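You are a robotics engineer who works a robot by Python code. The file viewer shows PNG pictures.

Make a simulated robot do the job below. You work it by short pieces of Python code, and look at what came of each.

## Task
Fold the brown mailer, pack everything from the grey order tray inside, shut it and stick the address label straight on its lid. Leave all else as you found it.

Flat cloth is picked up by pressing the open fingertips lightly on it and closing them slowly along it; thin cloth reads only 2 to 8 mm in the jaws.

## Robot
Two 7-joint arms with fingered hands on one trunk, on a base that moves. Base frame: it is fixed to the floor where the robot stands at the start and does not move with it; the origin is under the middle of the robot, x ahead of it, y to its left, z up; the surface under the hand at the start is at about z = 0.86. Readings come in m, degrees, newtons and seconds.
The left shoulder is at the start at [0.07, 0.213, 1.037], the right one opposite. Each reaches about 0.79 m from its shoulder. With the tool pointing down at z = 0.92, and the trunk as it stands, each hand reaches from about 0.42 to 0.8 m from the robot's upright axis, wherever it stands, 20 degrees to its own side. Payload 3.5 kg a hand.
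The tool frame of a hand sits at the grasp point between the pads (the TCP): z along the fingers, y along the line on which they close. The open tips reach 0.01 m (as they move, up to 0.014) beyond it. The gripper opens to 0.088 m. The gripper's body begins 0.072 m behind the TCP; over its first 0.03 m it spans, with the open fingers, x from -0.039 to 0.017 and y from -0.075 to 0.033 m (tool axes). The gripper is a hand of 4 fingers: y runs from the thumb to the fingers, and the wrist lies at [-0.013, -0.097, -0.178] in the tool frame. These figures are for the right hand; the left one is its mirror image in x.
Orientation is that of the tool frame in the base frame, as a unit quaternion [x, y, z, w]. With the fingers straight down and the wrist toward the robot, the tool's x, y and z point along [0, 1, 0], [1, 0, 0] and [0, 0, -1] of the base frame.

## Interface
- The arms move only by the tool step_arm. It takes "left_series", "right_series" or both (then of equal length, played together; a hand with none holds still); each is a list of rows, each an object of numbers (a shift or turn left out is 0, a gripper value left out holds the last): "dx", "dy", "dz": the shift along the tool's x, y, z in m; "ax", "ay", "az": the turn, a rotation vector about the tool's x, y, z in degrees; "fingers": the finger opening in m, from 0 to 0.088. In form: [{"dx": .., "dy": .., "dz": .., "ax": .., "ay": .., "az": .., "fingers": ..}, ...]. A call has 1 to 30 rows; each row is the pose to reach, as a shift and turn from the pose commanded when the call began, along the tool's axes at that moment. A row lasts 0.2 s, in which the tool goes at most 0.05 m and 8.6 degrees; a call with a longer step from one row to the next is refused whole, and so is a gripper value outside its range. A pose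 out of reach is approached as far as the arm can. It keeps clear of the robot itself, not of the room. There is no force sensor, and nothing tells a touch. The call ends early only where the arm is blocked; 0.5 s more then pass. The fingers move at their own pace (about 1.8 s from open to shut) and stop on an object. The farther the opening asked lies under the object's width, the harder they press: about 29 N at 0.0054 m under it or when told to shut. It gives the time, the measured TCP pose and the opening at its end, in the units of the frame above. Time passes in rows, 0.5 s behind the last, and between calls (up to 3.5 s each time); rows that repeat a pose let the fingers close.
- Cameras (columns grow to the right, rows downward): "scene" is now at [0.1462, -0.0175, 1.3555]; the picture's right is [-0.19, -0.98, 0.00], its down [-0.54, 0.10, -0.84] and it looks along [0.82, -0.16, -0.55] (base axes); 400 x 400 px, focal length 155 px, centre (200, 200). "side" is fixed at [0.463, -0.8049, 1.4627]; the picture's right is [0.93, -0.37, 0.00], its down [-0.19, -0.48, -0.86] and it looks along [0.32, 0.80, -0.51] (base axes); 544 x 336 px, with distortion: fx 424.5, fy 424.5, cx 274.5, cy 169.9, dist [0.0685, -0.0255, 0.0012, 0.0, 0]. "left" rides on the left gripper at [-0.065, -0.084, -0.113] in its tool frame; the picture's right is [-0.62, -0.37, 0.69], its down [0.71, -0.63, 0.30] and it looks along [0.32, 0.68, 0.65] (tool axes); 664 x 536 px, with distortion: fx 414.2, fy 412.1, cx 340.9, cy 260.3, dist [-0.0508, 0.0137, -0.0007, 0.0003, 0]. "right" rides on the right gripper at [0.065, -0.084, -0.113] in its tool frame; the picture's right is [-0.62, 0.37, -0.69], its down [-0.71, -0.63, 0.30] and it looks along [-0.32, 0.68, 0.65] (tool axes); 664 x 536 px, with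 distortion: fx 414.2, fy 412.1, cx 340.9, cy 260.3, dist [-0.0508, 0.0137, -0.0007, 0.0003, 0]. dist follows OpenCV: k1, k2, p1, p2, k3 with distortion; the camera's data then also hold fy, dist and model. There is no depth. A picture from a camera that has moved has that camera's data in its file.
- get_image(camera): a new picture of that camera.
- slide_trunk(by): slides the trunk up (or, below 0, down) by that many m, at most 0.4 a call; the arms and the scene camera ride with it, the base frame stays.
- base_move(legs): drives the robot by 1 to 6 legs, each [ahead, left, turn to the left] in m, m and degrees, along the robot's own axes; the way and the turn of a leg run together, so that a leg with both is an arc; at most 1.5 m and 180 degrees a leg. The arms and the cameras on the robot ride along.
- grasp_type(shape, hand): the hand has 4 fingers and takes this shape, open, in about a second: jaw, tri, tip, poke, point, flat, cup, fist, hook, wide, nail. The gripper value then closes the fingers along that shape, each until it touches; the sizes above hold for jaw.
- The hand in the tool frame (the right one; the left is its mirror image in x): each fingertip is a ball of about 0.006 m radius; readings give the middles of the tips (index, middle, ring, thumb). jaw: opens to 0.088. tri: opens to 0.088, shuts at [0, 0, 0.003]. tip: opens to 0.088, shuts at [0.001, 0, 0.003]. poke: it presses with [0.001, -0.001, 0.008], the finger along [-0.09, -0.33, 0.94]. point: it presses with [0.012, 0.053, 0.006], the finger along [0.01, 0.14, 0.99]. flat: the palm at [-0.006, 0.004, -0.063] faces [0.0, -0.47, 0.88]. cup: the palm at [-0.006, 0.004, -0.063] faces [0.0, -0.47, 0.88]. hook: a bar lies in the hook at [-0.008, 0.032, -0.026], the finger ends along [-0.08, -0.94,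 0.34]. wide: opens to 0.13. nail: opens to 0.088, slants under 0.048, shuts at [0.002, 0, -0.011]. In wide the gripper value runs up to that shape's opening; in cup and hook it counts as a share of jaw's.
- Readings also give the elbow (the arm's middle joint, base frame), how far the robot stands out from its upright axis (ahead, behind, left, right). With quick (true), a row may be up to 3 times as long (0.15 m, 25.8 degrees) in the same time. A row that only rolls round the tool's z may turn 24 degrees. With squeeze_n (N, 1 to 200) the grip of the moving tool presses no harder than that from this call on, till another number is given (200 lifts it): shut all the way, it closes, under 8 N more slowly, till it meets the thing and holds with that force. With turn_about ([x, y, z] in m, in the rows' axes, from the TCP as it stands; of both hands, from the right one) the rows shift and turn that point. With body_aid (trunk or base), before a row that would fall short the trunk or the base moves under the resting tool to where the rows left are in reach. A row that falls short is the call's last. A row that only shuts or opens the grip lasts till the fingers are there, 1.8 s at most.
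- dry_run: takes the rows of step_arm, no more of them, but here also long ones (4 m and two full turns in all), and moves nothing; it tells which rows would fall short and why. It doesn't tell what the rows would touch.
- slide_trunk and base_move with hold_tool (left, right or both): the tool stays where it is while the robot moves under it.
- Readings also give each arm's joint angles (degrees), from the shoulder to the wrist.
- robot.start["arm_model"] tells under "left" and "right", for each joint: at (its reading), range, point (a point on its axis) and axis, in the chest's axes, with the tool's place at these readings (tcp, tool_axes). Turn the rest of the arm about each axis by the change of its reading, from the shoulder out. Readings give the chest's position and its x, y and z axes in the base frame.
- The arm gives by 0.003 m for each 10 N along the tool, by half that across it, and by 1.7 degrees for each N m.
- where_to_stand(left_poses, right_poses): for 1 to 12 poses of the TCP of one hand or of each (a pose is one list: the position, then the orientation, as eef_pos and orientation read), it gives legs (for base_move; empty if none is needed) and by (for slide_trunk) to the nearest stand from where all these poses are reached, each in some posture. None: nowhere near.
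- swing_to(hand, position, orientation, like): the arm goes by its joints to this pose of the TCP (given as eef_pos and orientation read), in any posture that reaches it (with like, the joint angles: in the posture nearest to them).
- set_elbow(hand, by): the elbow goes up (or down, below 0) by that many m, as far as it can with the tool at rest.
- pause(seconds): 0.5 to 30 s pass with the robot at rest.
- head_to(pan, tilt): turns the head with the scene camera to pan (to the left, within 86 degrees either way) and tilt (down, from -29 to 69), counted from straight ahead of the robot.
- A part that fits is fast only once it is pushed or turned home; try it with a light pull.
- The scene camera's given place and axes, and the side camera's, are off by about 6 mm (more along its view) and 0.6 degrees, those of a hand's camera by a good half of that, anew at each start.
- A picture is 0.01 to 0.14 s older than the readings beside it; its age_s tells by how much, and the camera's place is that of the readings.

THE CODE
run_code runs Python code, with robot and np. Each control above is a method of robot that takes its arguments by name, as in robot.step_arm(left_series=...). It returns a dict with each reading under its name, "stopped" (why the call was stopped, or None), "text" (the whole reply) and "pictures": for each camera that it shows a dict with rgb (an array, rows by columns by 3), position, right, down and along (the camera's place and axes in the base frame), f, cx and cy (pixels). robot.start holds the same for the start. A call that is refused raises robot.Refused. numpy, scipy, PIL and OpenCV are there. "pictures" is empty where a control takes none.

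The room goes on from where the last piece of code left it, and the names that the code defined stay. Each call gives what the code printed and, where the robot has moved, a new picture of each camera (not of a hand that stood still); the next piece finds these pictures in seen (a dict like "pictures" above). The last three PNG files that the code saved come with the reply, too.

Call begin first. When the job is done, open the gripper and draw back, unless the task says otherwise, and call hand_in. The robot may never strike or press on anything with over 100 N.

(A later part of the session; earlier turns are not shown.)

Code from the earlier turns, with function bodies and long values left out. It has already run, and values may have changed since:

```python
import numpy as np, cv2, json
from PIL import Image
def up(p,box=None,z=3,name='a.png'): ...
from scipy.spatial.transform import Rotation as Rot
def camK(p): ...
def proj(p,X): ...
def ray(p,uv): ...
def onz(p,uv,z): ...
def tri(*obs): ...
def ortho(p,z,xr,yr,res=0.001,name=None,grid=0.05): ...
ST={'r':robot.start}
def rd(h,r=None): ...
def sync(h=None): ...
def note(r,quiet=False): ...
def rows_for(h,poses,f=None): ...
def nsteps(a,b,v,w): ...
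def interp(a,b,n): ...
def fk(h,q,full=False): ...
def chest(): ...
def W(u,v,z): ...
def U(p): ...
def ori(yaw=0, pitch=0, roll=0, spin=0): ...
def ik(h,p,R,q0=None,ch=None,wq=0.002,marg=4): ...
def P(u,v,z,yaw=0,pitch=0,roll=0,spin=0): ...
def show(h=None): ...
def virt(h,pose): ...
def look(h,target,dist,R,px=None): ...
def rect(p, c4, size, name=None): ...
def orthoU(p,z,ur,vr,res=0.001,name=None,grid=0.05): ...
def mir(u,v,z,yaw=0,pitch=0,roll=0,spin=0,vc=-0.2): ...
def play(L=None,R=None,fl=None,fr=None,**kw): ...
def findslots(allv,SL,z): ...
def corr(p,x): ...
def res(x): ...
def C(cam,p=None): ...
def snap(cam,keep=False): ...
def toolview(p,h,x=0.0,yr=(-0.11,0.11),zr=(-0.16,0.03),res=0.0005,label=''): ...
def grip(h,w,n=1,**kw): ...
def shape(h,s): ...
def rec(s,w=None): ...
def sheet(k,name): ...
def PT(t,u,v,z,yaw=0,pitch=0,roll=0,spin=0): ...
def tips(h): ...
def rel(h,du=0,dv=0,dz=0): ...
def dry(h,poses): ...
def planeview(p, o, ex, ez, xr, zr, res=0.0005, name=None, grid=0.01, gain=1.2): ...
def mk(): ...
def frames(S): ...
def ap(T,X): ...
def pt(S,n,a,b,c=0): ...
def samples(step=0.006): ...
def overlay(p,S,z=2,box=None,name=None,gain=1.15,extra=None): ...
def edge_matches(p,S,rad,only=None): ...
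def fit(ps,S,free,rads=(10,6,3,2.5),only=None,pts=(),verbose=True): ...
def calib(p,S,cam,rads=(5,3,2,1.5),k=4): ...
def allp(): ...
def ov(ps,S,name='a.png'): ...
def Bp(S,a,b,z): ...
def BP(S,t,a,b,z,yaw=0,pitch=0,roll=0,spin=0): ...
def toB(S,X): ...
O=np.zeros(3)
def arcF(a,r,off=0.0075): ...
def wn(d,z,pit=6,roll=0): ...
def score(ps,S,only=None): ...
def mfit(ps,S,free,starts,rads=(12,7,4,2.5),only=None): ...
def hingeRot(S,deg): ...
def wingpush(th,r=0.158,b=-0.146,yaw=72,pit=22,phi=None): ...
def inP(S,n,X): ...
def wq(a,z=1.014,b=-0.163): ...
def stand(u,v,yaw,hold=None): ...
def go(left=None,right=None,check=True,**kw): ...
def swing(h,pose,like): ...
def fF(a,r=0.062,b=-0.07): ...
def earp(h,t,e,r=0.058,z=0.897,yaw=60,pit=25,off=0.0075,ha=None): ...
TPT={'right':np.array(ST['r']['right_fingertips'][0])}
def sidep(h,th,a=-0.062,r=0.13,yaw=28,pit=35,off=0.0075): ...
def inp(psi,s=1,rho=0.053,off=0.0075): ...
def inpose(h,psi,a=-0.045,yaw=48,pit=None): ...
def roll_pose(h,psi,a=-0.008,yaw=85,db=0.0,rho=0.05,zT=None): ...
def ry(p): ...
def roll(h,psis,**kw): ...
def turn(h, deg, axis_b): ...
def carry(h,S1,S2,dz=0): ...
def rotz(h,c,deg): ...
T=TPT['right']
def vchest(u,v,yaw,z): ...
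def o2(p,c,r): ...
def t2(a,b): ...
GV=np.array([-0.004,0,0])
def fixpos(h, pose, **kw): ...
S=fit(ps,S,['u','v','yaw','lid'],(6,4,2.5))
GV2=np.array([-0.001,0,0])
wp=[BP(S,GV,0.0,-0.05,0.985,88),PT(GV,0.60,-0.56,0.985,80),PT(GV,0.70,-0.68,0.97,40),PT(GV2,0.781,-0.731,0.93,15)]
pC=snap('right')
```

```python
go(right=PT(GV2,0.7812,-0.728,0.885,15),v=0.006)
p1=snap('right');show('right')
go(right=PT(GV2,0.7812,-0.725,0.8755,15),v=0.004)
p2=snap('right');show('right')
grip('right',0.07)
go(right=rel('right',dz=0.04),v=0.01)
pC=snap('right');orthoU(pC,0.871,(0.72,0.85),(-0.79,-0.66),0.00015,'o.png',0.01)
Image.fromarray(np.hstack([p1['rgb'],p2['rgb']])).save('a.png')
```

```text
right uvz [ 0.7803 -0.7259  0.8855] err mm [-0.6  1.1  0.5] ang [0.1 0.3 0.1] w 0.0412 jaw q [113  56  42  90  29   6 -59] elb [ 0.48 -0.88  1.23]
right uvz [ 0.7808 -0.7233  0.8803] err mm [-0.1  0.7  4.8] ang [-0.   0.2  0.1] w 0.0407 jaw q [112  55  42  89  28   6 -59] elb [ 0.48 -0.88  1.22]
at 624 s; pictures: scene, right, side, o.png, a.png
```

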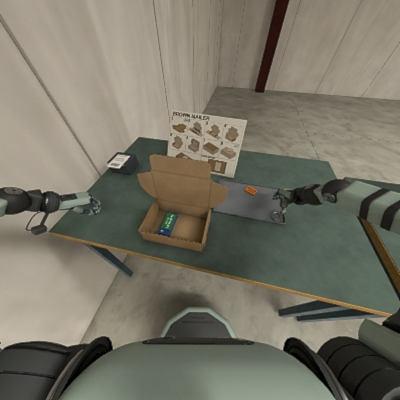

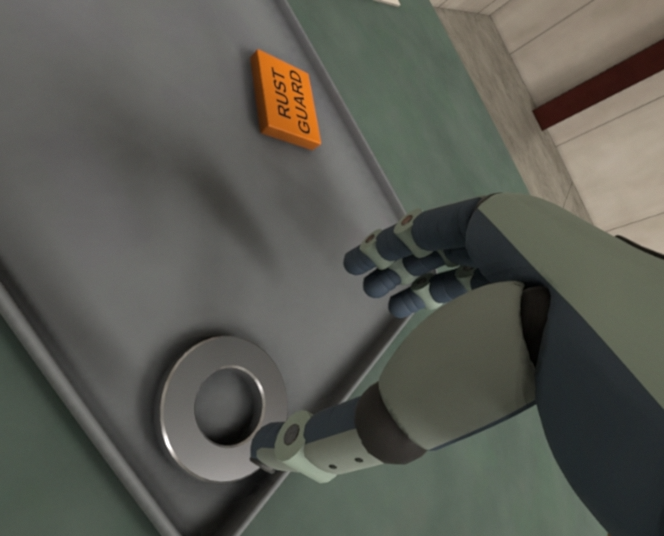

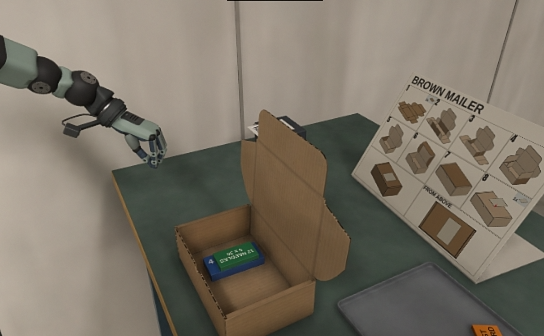

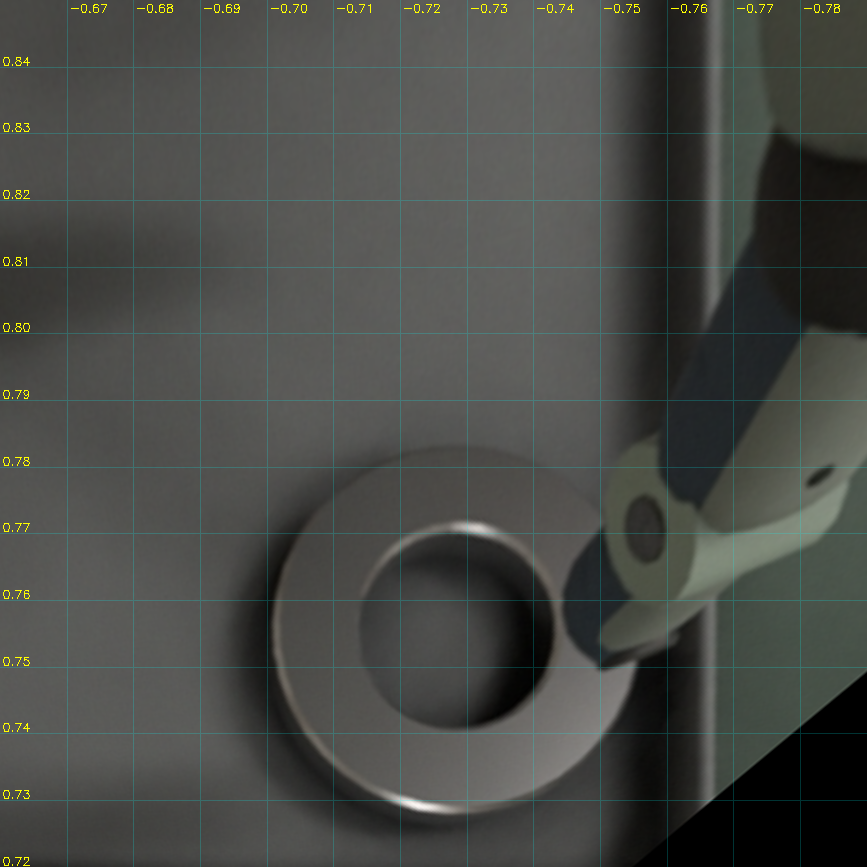

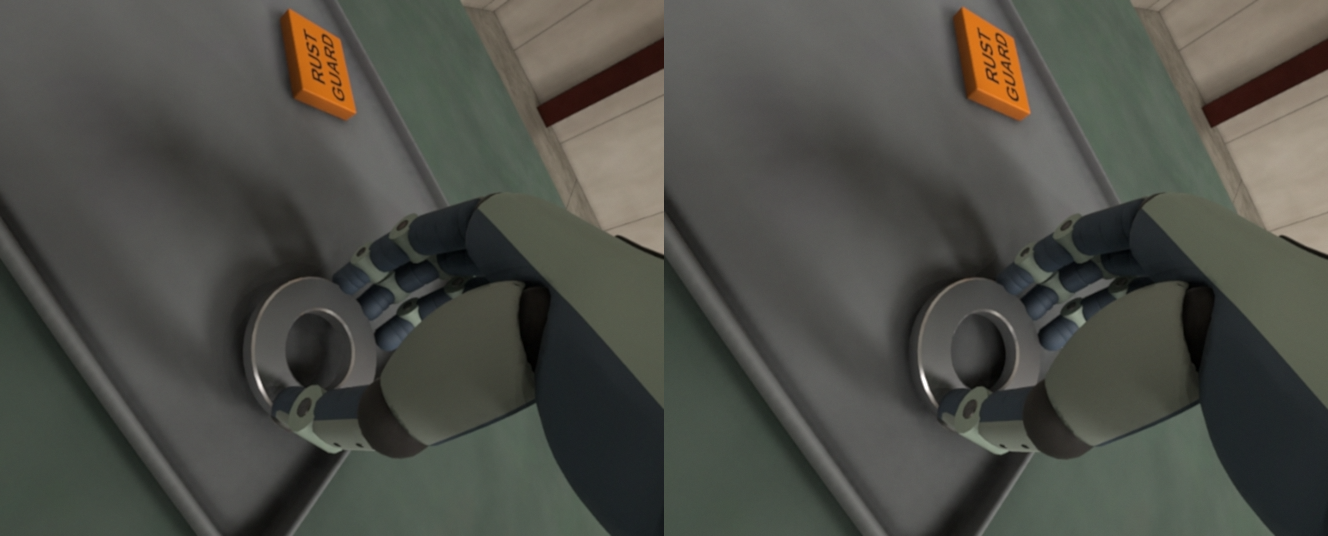

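```python
go(right=P(0.775,-0.717,0.925,30))
shape('right','nail');grip('right',0.023)
def tipsT(h):
    r=ST['r'];p=np.array(r[h+'_eef_pos']);R=Rot.from_quat(r[h+'_orientation'])
    return R.inv().apply(np.array([W(*t) for t in tips(h)])-p)
show('right');print(tipsT('right'));print(np.array(tips('right')))
```

```text
right uvz [ 0.7752 -0.7175  0.9267] err mm [ 0.2 -0.5  1.7] ang [-0.2 -0.  -0.1] w 0.0229 nail q [120  57  40  90  29  -6 -72] elb [ 0.46 -0.89  1.24]
[[ 0.0016  0.0172 -0.0107]
 [-0.0069 -0.0028 -0.039 ]
 [-0.0212 -0.0047 -0.0465]
 [ 0.0023 -0.0176 -0.0115]]
[[ 0.7893 -0.7075  0.9374]
 [ 0.7762 -0.7247  0.9657]
 [ 0.7816 -0.7381  0.9733]
 [ 0.7588 -0.7242  0.9382]]
at 628 s; pictures: scene, right, side
```

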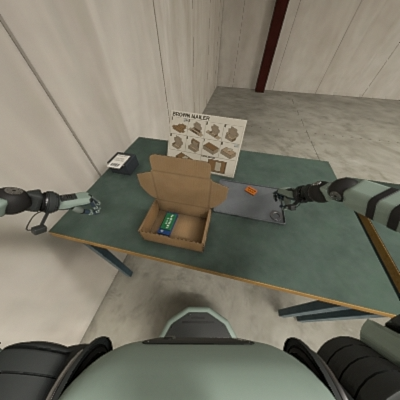

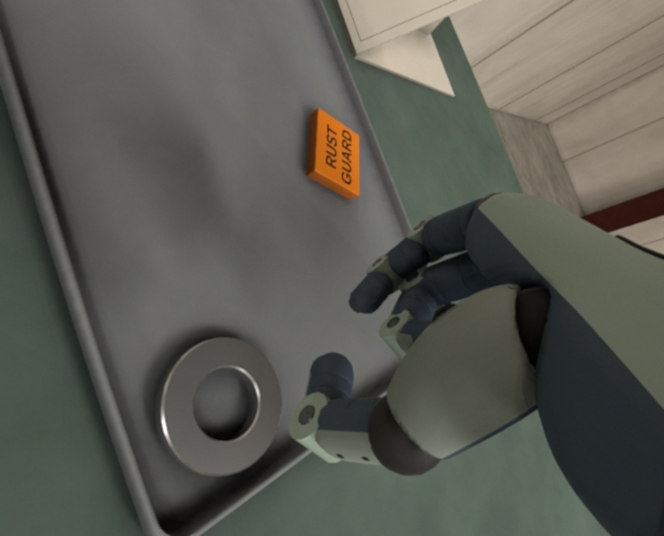

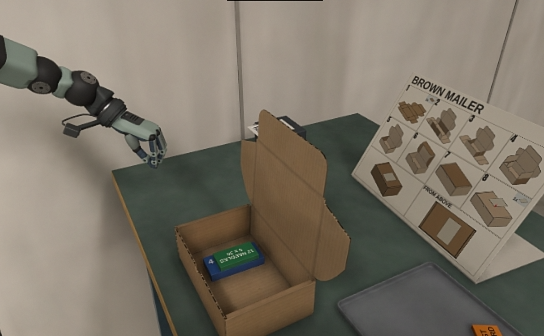

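```python
pC=snap('right');orthoU(pC,0.871,(0.70,0.83),(-0.79,-0.66),0.00015,'o.png',0.01)
grip('right',0.0195)
NV=np.array([0.002,0,-0.011])
c=np.array([0.7558,-0.7282])+0.0212*np.array([np.cos(np.radians(30)),np.sin(np.radians(30))])
go(right=PT(NV,*c,0.89,30),v=0.015)
fixpos('right',PT(NV,*c,0.8685,30),v=0.005)
show('right');print(np.array(tips('right')))
```

```text
right uvz [ 0.7764 -0.7188  0.8622] err mm [1.2 1.3 4.7] ang [-0.2 -0.1 -0.1] w 0.0192 nail q [107  56  42  85  20  -3 -74] elb [ 0.48 -0.88  1.21]
[[ 0.7885 -0.7089  0.8726]
 [ 0.7775 -0.7265  0.9011]
 [ 0.7812 -0.7394  0.9083]
 [ 0.7613 -0.7249  0.8745]]
at 632 s; pictures: scene, right, side, o.png
```

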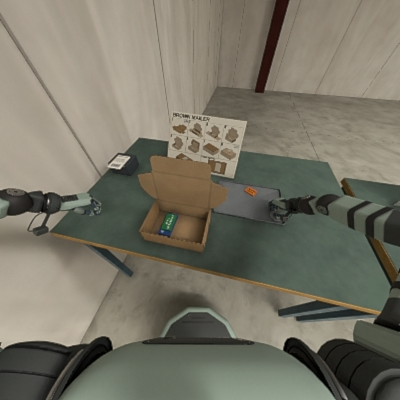

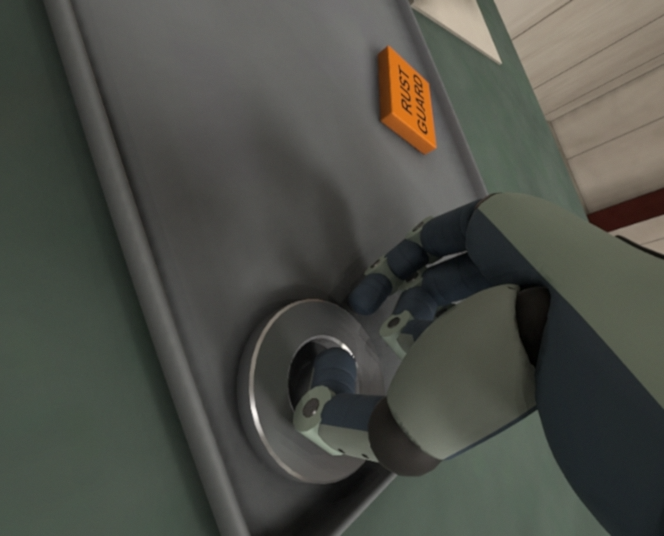

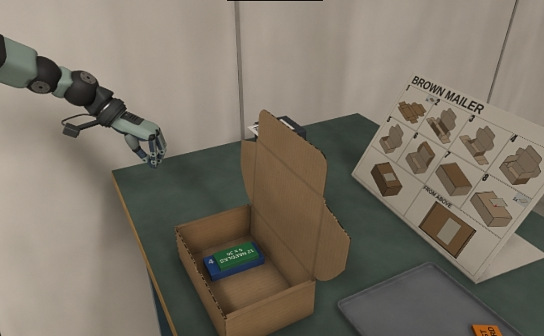

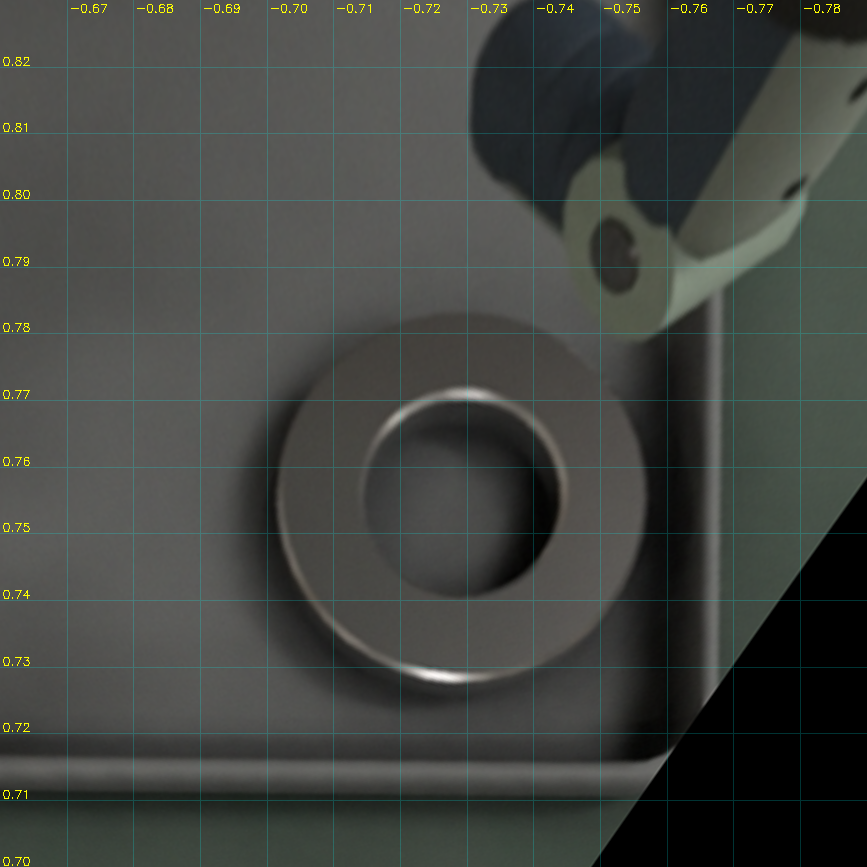

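```python
go(right=rel('right',dz=0.003),v=0.005)
grip('right',0.0,squeeze_n=12);note(robot.pause(seconds=0.5))
show('right');print(np.array(tips('right')));p1=snap('right')
go(right=rel('right',dz=0.03),v=0.006)
show('right');print(np.array(tips('right')));p2=snap('right')
Image.fromarray(np.hstack([p1['rgb'],p2['rgb']])).save('a.png')
```

```text
right uvz [ 0.7759 -0.7202  0.8614] err mm [ 0.7 -0.1  0.9] ang [-0.1  0.1 -0.1] w 0.0065 nail q [107  56  42  85  20  -3 -74] elb [ 0.48 -0.88  1.21]
[[ 0.7823 -0.7136  0.871 ]
 [ 0.7766 -0.7274  0.9105]
 [ 0.7811 -0.741   0.9145]
 [ 0.7642 -0.7244  0.8733]]
right uvz [ 0.7743 -0.7201  0.8909] err mm [-0.9  0.   0.4] ang [-0.1  0.1 -0.1] w 0.0059 nail q [112  57  41  88  24  -4 -73] elb [ 0.47 -0.88  1.22]
[[ 0.7799 -0.7134  0.9006]
 [ 0.7766 -0.7262  0.9399]
 [ 0.7816 -0.7405  0.9467]
 [ 0.7626 -0.7243  0.9028]]
at 636 s; pictures: scene, right, side, a.png
```

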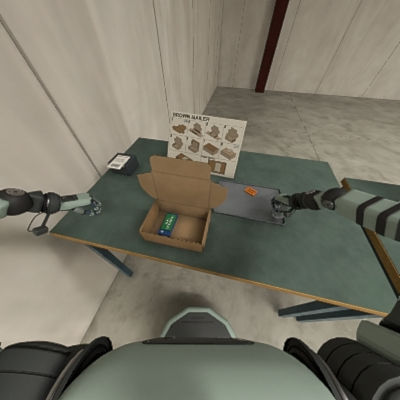

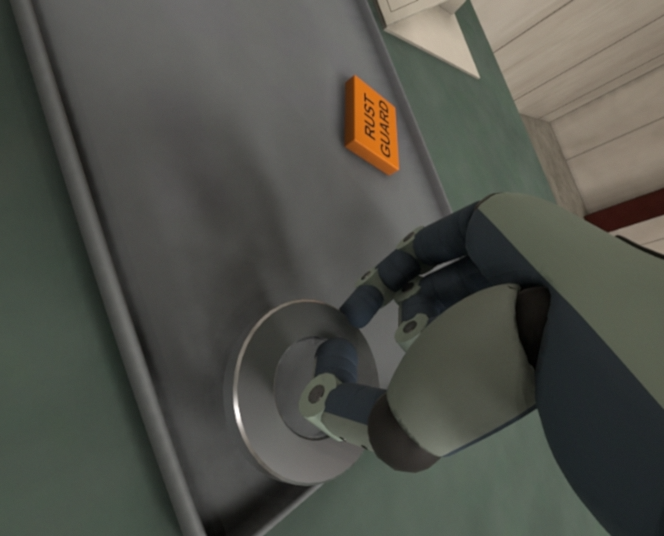

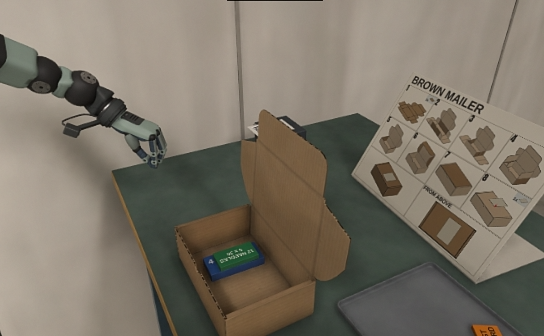

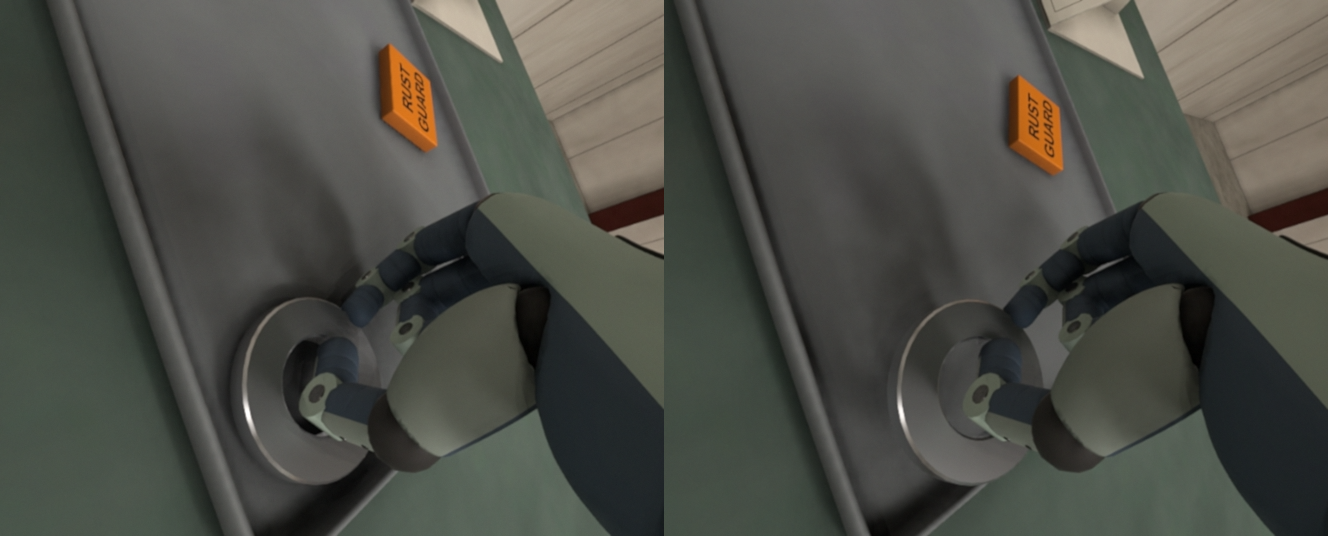

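```python
note(robot.pause(seconds=3));show('right');p3=snap('right')
Image.fromarray(np.hstack([p2['rgb'][250:520,180:450],p3['rgb'][250:520,180:450]])).resize((1080,540),Image.LANCZOS).save('a.png')
```

```text
right uvz [ 0.7741 -0.7204  0.8909] err mm [-1.1 -0.3  0.4] ang [-0.1  0.1 -0.1] w 0.0059 nail q [113  57  41  88  24  -4 -73] elb [ 0.47 -0.89  1.23]
at 639 s; pictures: scene, side, a.png
```

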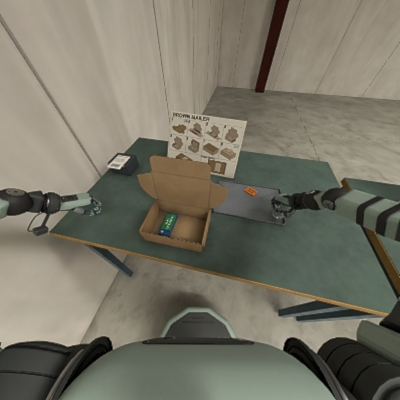

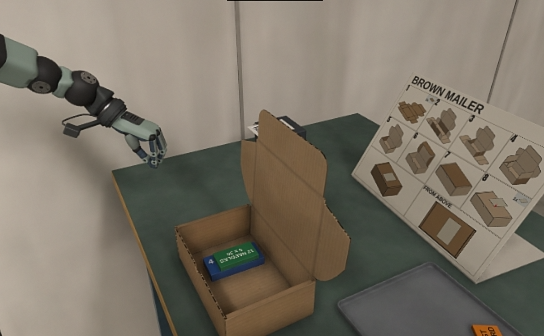

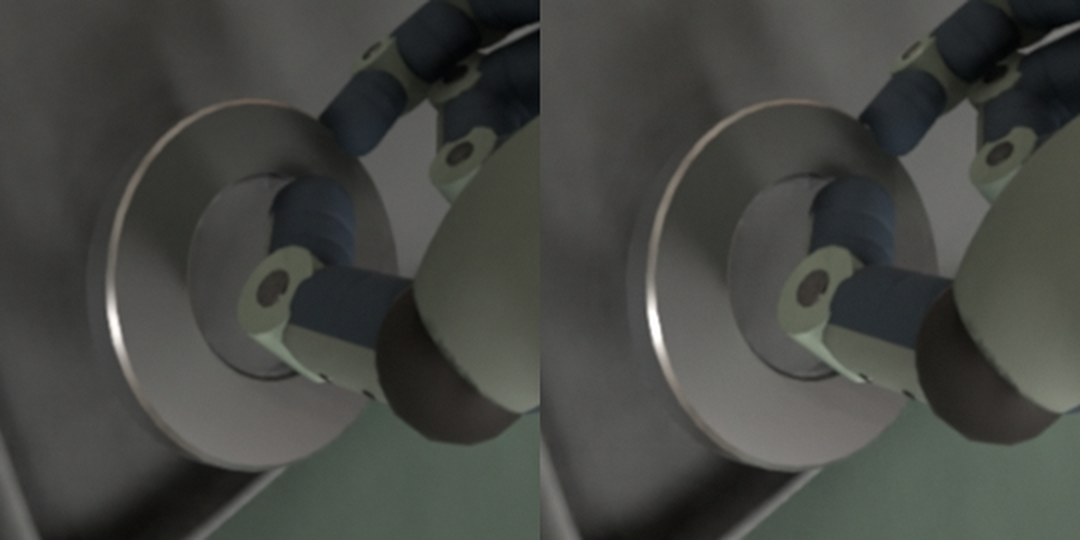

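```python
RV=np.array([0.002,-0.021,-0.008])
wp=[PT(RV,0.68,-0.68,0.905,50),PT(RV,0.605,-0.58,0.91,80),PT(RV,0.60,-0.52,0.965,85),BP(S,RV,0.015,-0.05,0.965,86,0,-3),BP(S,RV,0.03,-0.045,0.90,86,0,-3)]
dry('right',wp+[BP(S,RV,0.03,-0.045,0.87,86,0,-3)])
go(right=wp,v=0.015,w=4)
show('right')
```

```text
every row is in reach
right fingertips at the last pose, as now bent (base frame): [[0.655, -0.248, 0.873], [0.663, -0.257, 0.912], [0.677, -0.26, 0.92], [0.657, -0.268, 0.874]]
right uvz [ 0.625  -0.3281  0.8925] err mm [-1.6  0.9  0.4] ang [-0.2  0.   0.1] w 0.0061 nail q [105  10  54  88  21  -7 -79] elb [ 0.55 -0.66  1.24]
at 648 s; pictures: scene, right, side
```

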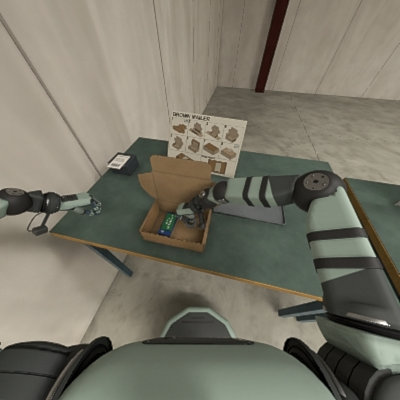

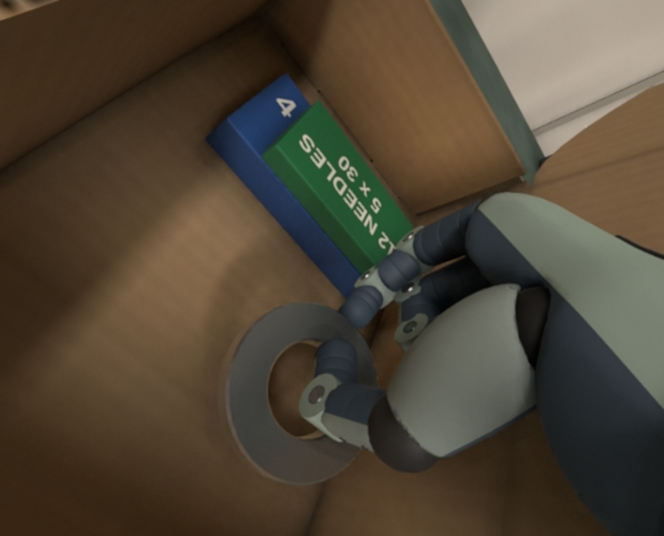

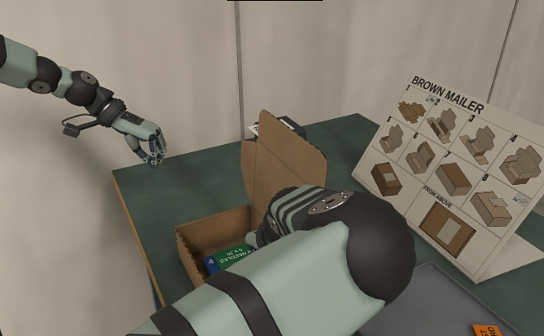

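```python
go(right=BP(S,RV,0.03,-0.045,0.8705,86,0,-3),v=0.006)
show('right')
grip('right',0.019)
go(right=rel('right',dz=0.02),v=0.008)
go(right=BP(S,RV,0.01,-0.05,0.985,86,0,-3),v=0.02)
show('right')
```

```text
right uvz [ 0.6259 -0.3293  0.8623] err mm [-0.7 -0.3 -0.3] ang [-0.3  0.2  0.1] w 0.006 nail q [101   9  52  86  18  -6 -81] elb [ 0.55 -0.65  1.22]
right uvz [ 0.6059 -0.3332  0.978 ] err mm [-0.7  0.7  0.9] ang [-0.2  0.  -0. ] w 0.0192 nail q [116  14  59  97  26 -10 -73] elb [ 0.53 -0.68  1.29]
at 654 s; pictures: scene, right, side
```

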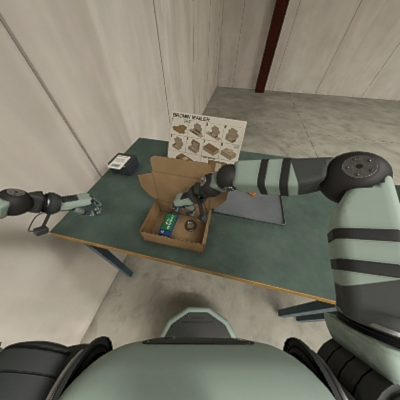

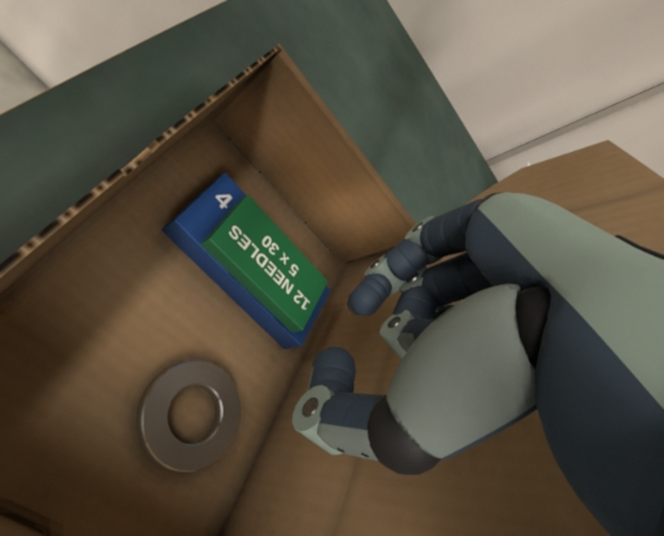

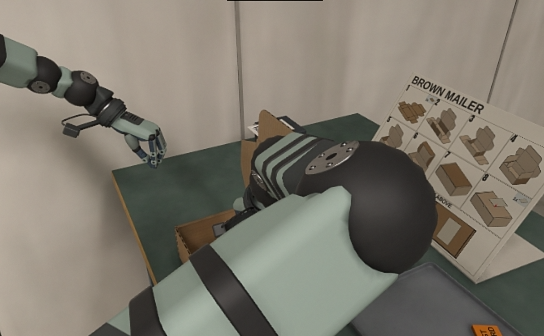

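```python
go(right=[P(0.60,-0.56,0.985,80),P(0.70,-0.65,0.97,35)],v=0.03)
shape('right','jaw');grip('right',0.054)
wp=[PT(GV,0.82,-0.63,0.95,-15),PT(GV,0.893,-0.616,0.915,-30)]
dry('right',wp+[PT(GV,0.893,-0.616,0.873,-30)])
go(right=wp,v=0.025)
show('right');pC=snap('right');orthoU(pC,0.872,(0.83,0.96),(-0.68,-0.55),0.00015,'o.png',0.01);print(np.array(tips('right')))
```

```text
every row is in reach
right fingertips at the last pose, as now bent (base frame): [[0.991, -0.515, 0.87], [0.985, -0.528, 0.871], [0.98, -0.541, 0.874], [0.928, -0.494, 0.871]]
right uvz [ 0.8973 -0.6112  0.9163] err mm [2.3 1.3 1.3] ang [-0.3 -0.  -0. ] w 0.055 jaw q [ 91  -2  27  15  54 -23 -10] elb [ 0.54 -0.6   1.16]
[[ 0.9276 -0.6227  0.9116]
 [ 0.9214 -0.6352  0.914 ]
 [ 0.9153 -0.648   0.9166]
 [ 0.8685 -0.5949  0.9134]]
at 664 s; pictures: scene, right, side, o.png
```

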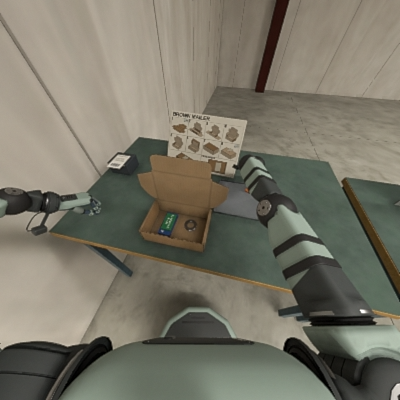

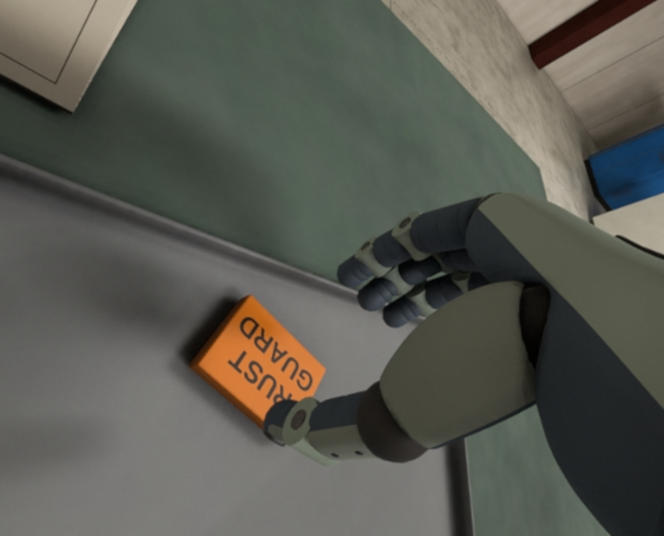

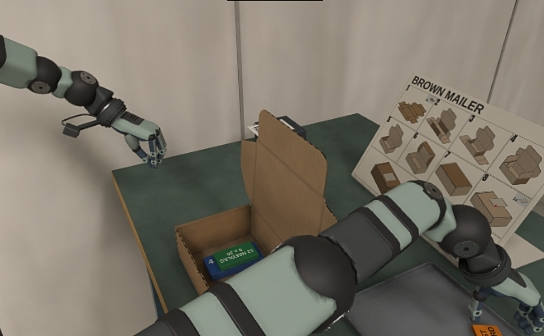

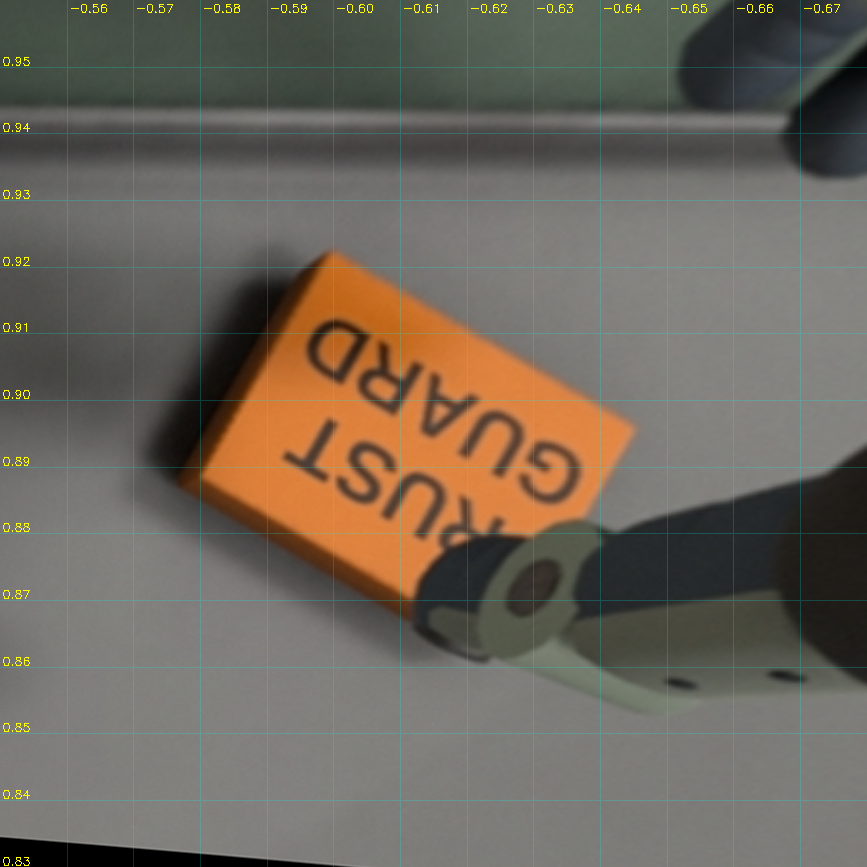

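```python
fixpos('right',PT(GV,0.892,-0.6128,0.872,-30),v=0.008)
show('right');print(np.array(tips('right')))
grip('right',0.02,squeeze_n=7);note(robot.pause(seconds=0.7))
show('right');print(np.array(tips('right')))
go(right=rel('right',du=-0.005,dz=0.03),v=0.006)
show('right');print(np.array(tips('right')))
```

```text
right uvz [ 0.8931 -0.6076  0.8736] err mm [1.3 3.1 1.6] ang [-0.3 -0.2 -0. ] w 0.055 jaw q [ 87  -2  23  16  48 -23  -3] elb [ 0.54 -0.61  1.13]
[[ 0.9234 -0.6191  0.8689]
 [ 0.9172 -0.6316  0.8714]
 [ 0.9111 -0.6444  0.8739]
 [ 0.8643 -0.5913  0.8706]]
right uvz [ 0.8932 -0.6089  0.8726] err mm [1.5 1.7 0.6] ang [-0.3 -0.2 -0. ] w 0.036 jaw q [ 87  -2  22  16  48 -24  -2] elb [ 0.54 -0.61  1.13]
[[ 0.9162 -0.616   0.8702]
 [ 0.908  -0.6291  0.8694]
 [ 0.9001 -0.6399  0.8719]
 [ 0.8725 -0.5958  0.8699]]
right uvz [ 0.8863 -0.6103  0.9017] err mm [-0.4  0.4 -0.3] ang [ 0.2  0.2 -0. ] w 0.035 jaw q [ 97   4  32  33  52 -13  -4] elb [ 0.55 -0.63  1.19]
[[ 0.9087 -0.6172  0.8985]
 [ 0.9011 -0.6287  0.8985]
 [ 0.8937 -0.6414  0.902 ]
 [ 0.865  -0.598   0.8999]]
at 669 s; pictures: scene, right, side
```

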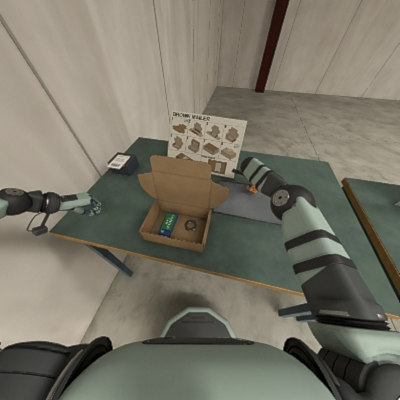

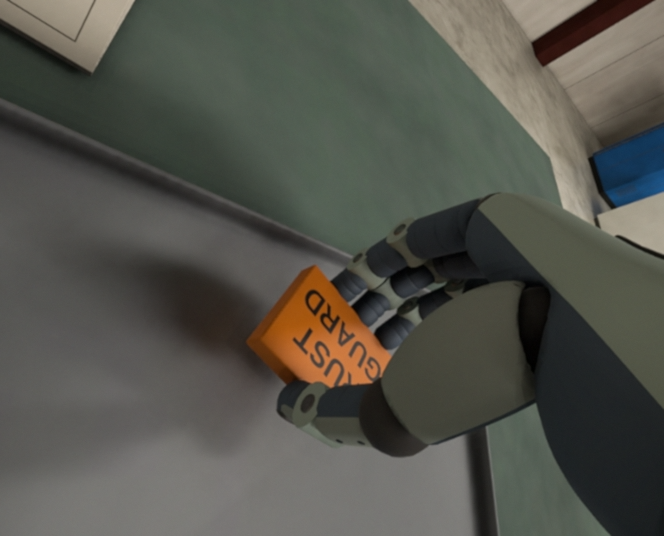

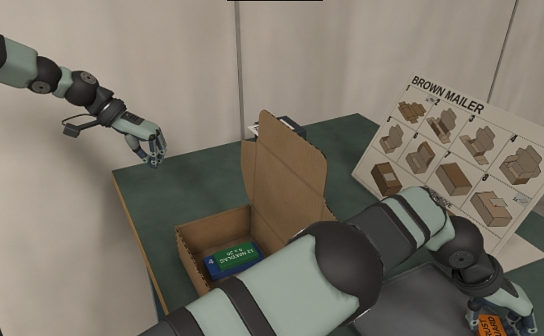

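```python
wp=[PT(GV,0.80,-0.64,0.92,-10),PT(GV,0.68,-0.65,0.93,40),PT(GV,0.60,-0.56,0.965,80),BP(S,GV,-0.02,-0.04,0.975,86),BP(S,GV,-0.026,-0.03,0.90,88)]
dry('right',wp+[BP(S,GV,-0.026,-0.03,0.874,88)])
go(right=wp,v=0.02,w=5)
p1=snap('right')
go(right=BP(S,GV,-0.026,-0.03,0.8735,88),v=0.006)
show('right')
grip('right',0.05)
go(right=rel('right',dz=0.025),v=0.01)
go(right=BP(S,GV,-0.03,-0.05,1.0,86),v=0.02)
pC=snap('right');Image.fromarray(np.hstack([p1['rgb'],pC['rgb']])).save('a.png')
```

```text
every row is in reach
right fingertips at the last pose, as now bent (base frame): [[0.589, -0.246, 0.872], [0.603, -0.246, 0.872], [0.617, -0.245, 0.875], [0.599, -0.294, 0.873]]
right uvz [ 0.5621 -0.3351  0.876 ] err mm [-0.6 -0.8  2.5] ang [-0.2  0.   0.1] w 0.0344 jaw q [111   6  43 100   8  -1 -70] elb [ 0.54 -0.64  1.26]
at 684 s; pictures: scene, right, side, a.png
```

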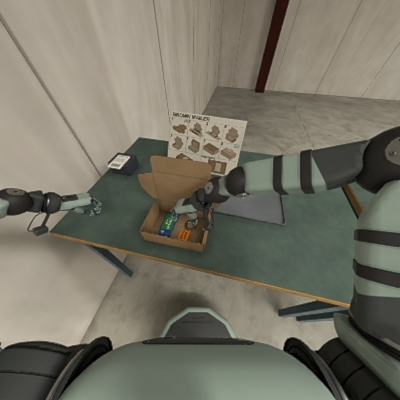

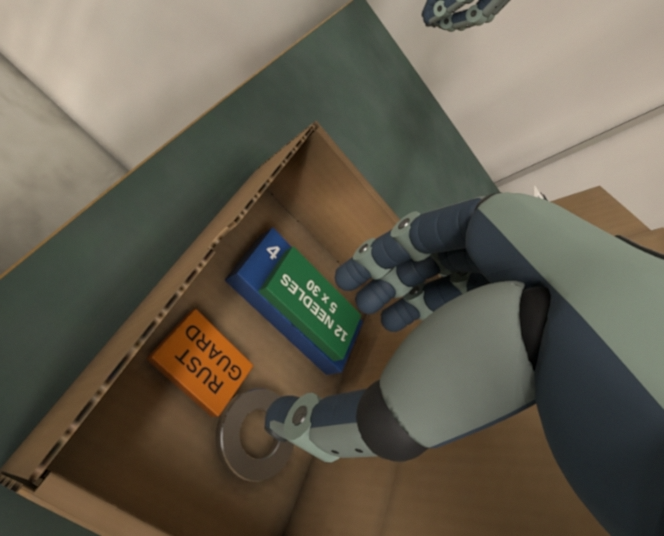

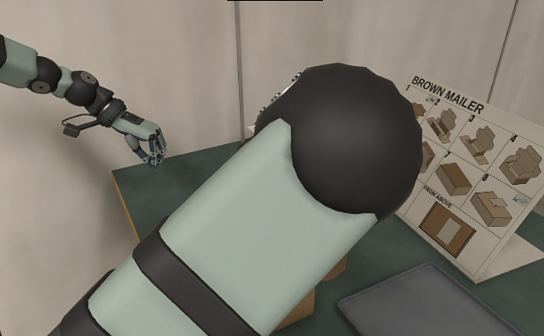

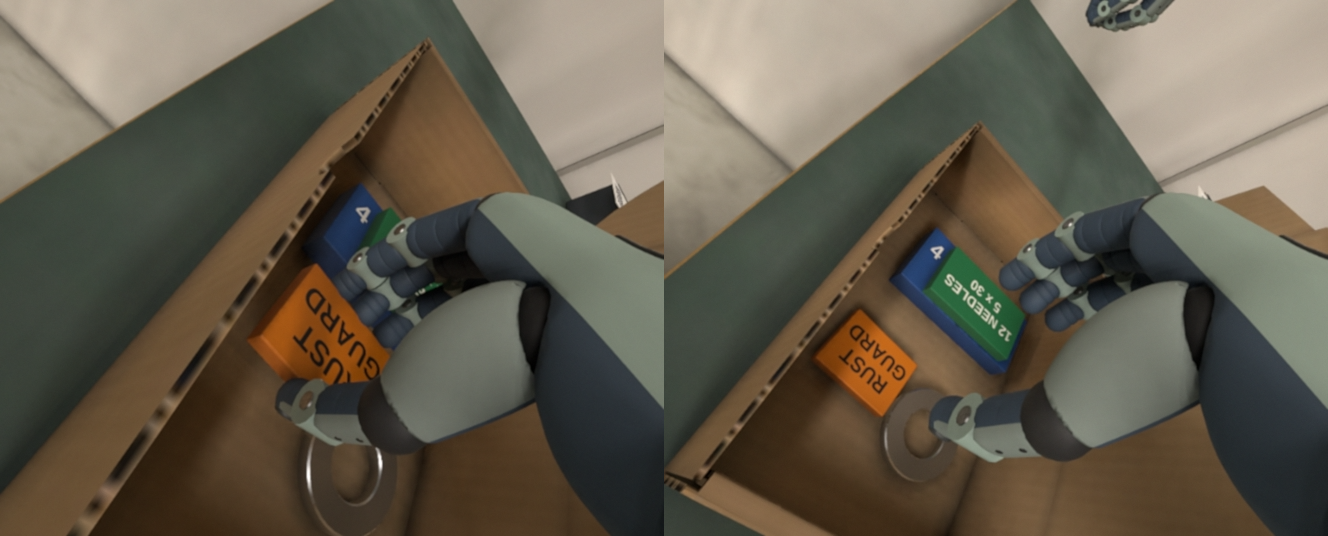

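```python
go(right=[P(0.58,-0.54,1.01,75),P(0.68,-0.70,1.04,25)],v=0.03)
pC=snap('right');orthoU(pC,0.87,(0.68,1.0),(-0.82,-0.40),0.0005,'o.png')
go(right=P(0.60,-0.62,1.03,55,10),v=0.03)
stand(0.115,-0.32,0,hold='both')
note(robot.slide_trunk(by=0.06,hold_tool='both'));sync()
show('left');show('right');print(U(chest()[0]))
```

```text
stand [ 0.1168 -0.3205] 0.09999999999999964 [0.536, 0.265, 0.479, 0.559]
left uvz [ 0.5199 -0.0286  0.9999] err mm [0. 0. 0.] ang [0. 0. 0.] w 0.0003 jaw q [158  46 -28 131 -22   1 -84] elb [0.28 0.11 1.41]
right uvz [ 0.5995 -0.6175  1.0322] err mm [0. 0. 0.] ang [0. 0. 0.] w 0.0503 jaw q [ 137   71   31  105   26  -26 -102] elb [ 0.28 -0.81  1.3 ]
[ 0.1182 -0.3242  1.2352]
at 699 s; pictures: scene, right, side, o.png
```

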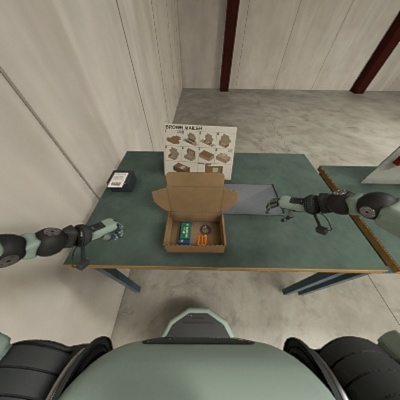

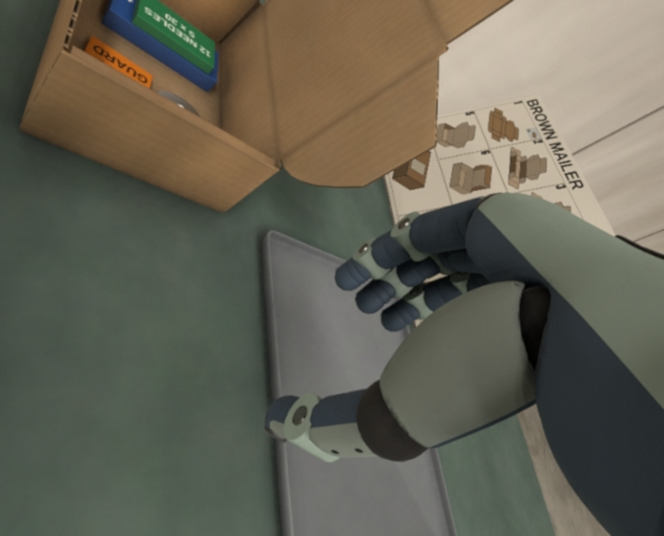

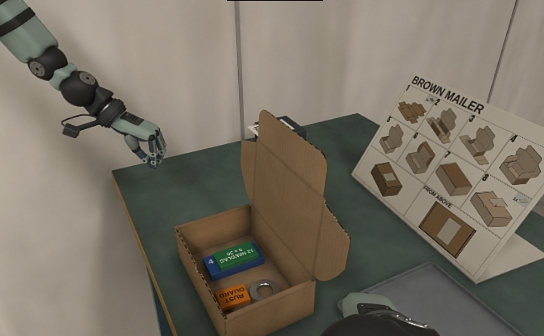

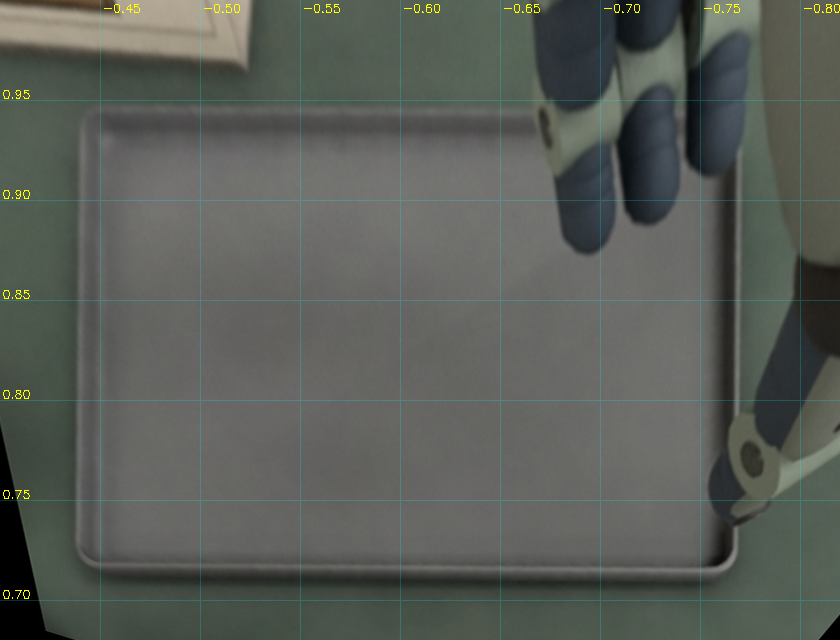

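```python
ps=allp();S=fit(ps,S,['u','v','yaw','B','lid','wR','wL','tuck'],(6,4,2.5))
shape('right','point')
grip('left',0.082)
go(left=[BP(S,O,-0.02,0.16,1.0,-70),BP(S,O,-0.003,0.05,0.99,-87),BP(S,O,-0.003,0.05,0.905,-87)])
show('left');print(toB(S,np.array(tips('left'))))
pC=snap('left');planeview
def wingp(h,th,dl=0,r=0.05,s=0.245,yaw=None,pit=30,off=0.0075,Sx=None):
    k='wL' if h=='left' else 'wR';sg=1 if h=='left' else -1
    s2=dict(Sx or S);s2[k]=th;s2['lid']=s2['lid']+dl
    X=pt(s2,k,s,sg*(0.114+r),-off)
    if yaw is None: yaw=np.interp(th,[0,60,135],[85,80,60])
    return PT(TPT[h],*X,-sg*yaw+S['yaw'],pit)
for th in (0,45,90,130): print(th,toB(S,U(wingp('right',th)[0]+wingp('right',th)[1].apply(TPT['right']))))
```

```text
{'u': 0.5936, 'v': -0.3039, 'yaw': -0.4, 'B': 85.6, 'lid': -1.3, 'wR': -4.3, 'wL': 3.4, 'tuck': 4.2} n 1820 med 0.64
left uvz [ 0.5894 -0.255   0.9049] err mm [-1.5 -1.1 -0.1] ang [-0.3  0.  -0.4] w 0.0812 jaw q [114  10  14  95 -22 -19 -84] elb [ 0.46 -0.06  1.33]
[[-0.008   0.0026  0.9022]
 [ 0.0064  0.0023  0.9021]
 [ 0.0213  0.0027  0.9049]
 [-0.0061  0.0973  0.9031]]
0 [ 0.1011 -0.164   1.0256]
45 [ 0.0638 -0.1547  1.0293]
90 [ 0.0439 -0.1215  1.0313]
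130 [ 0.0507 -0.0876  1.0306]
at 705 s; pictures: scene, right, left, side
```

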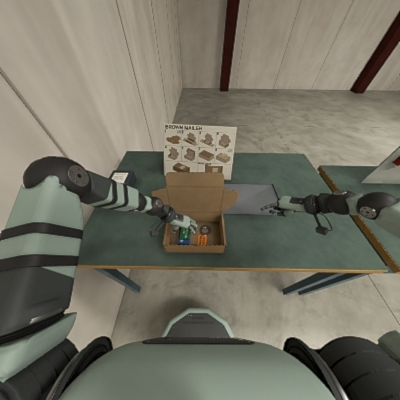

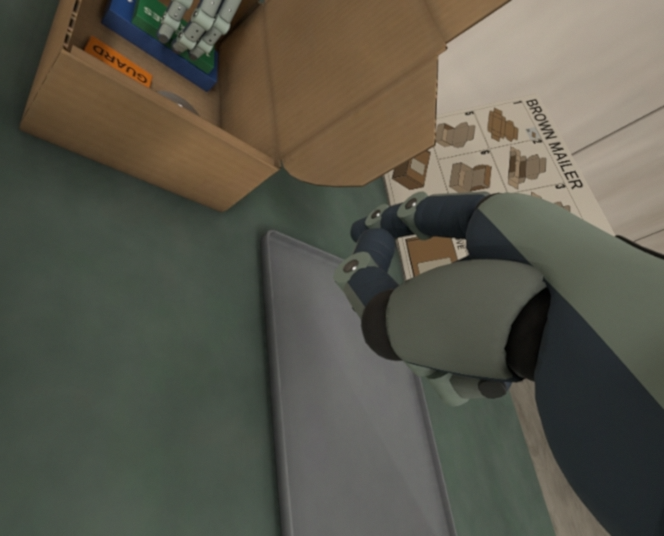

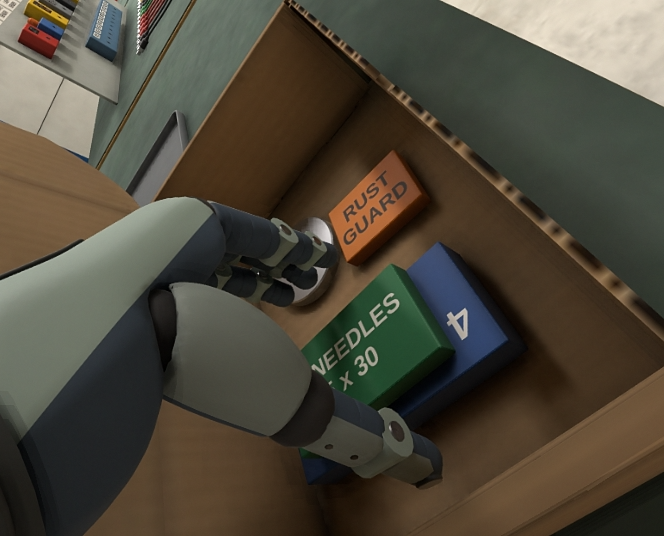

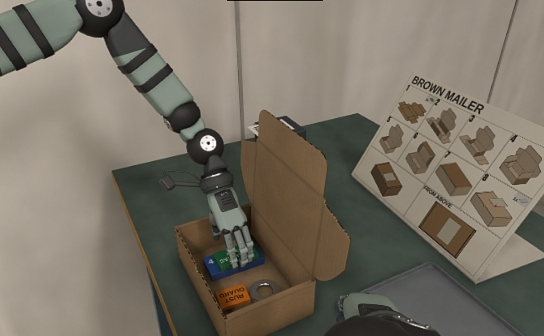

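```python
grip('left',0.077)
go(left=BP(S,O,-0.003,0.052,0.866,-87),v=0.008)
show('left');print(toB(S,np.array(tips('left'))))
wp=[BP(S,T,0.10,-0.23,1.03,85,30),wingp('right',-22,r=0.07),wingp('right',-18,r=0.052)]
ths=[0,15,30,45,60,75,90,105,120]
dry('right',wp+[wingp('right',t) for t in ths])
go(right=wp,v=0.02)
show('right');print(toB(S,np.array(tips('right'))))
```

```text
left uvz [ 0.5897 -0.2538  0.872 ] err mm [-1.3 -1.9  6. ] ang [-0.9 -0.4 -0.4] w 0.0786 jaw q [108  10  13  90 -24 -18 -86] elb [ 0.47 -0.06  1.3 ]
[[-0.0077  0.0086  0.868 ]
 [ 0.007   0.0068  0.8703]
 [ 0.0211  0.0063  0.8727]
 [-0.0065  0.0952  0.8683]]
every row is in reach
right fingertips at the last pose, as now bent (base frame): [[0.682, -0.325, 1.031], [0.675, -0.401, 1.043], [0.686, -0.41, 1.045], [0.667, -0.357, 1.037]]
right uvz [ 0.7169 -0.5143  0.9971] err mm [-0.5 -1.4 -1.2] ang [-0.1  0.   0.2] w 0.0 point q [ 87  37  60  47 -10 -71 -98] elb [ 0.43 -0.69  1.2 ]
[[ 0.1173 -0.1629  1.0238]
 [ 0.1302 -0.238   1.036 ]
 [ 0.1425 -0.2439  1.0378]
 [ 0.1112 -0.1968  1.03  ]]
at 710 s; pictures: scene, right, left, side
```

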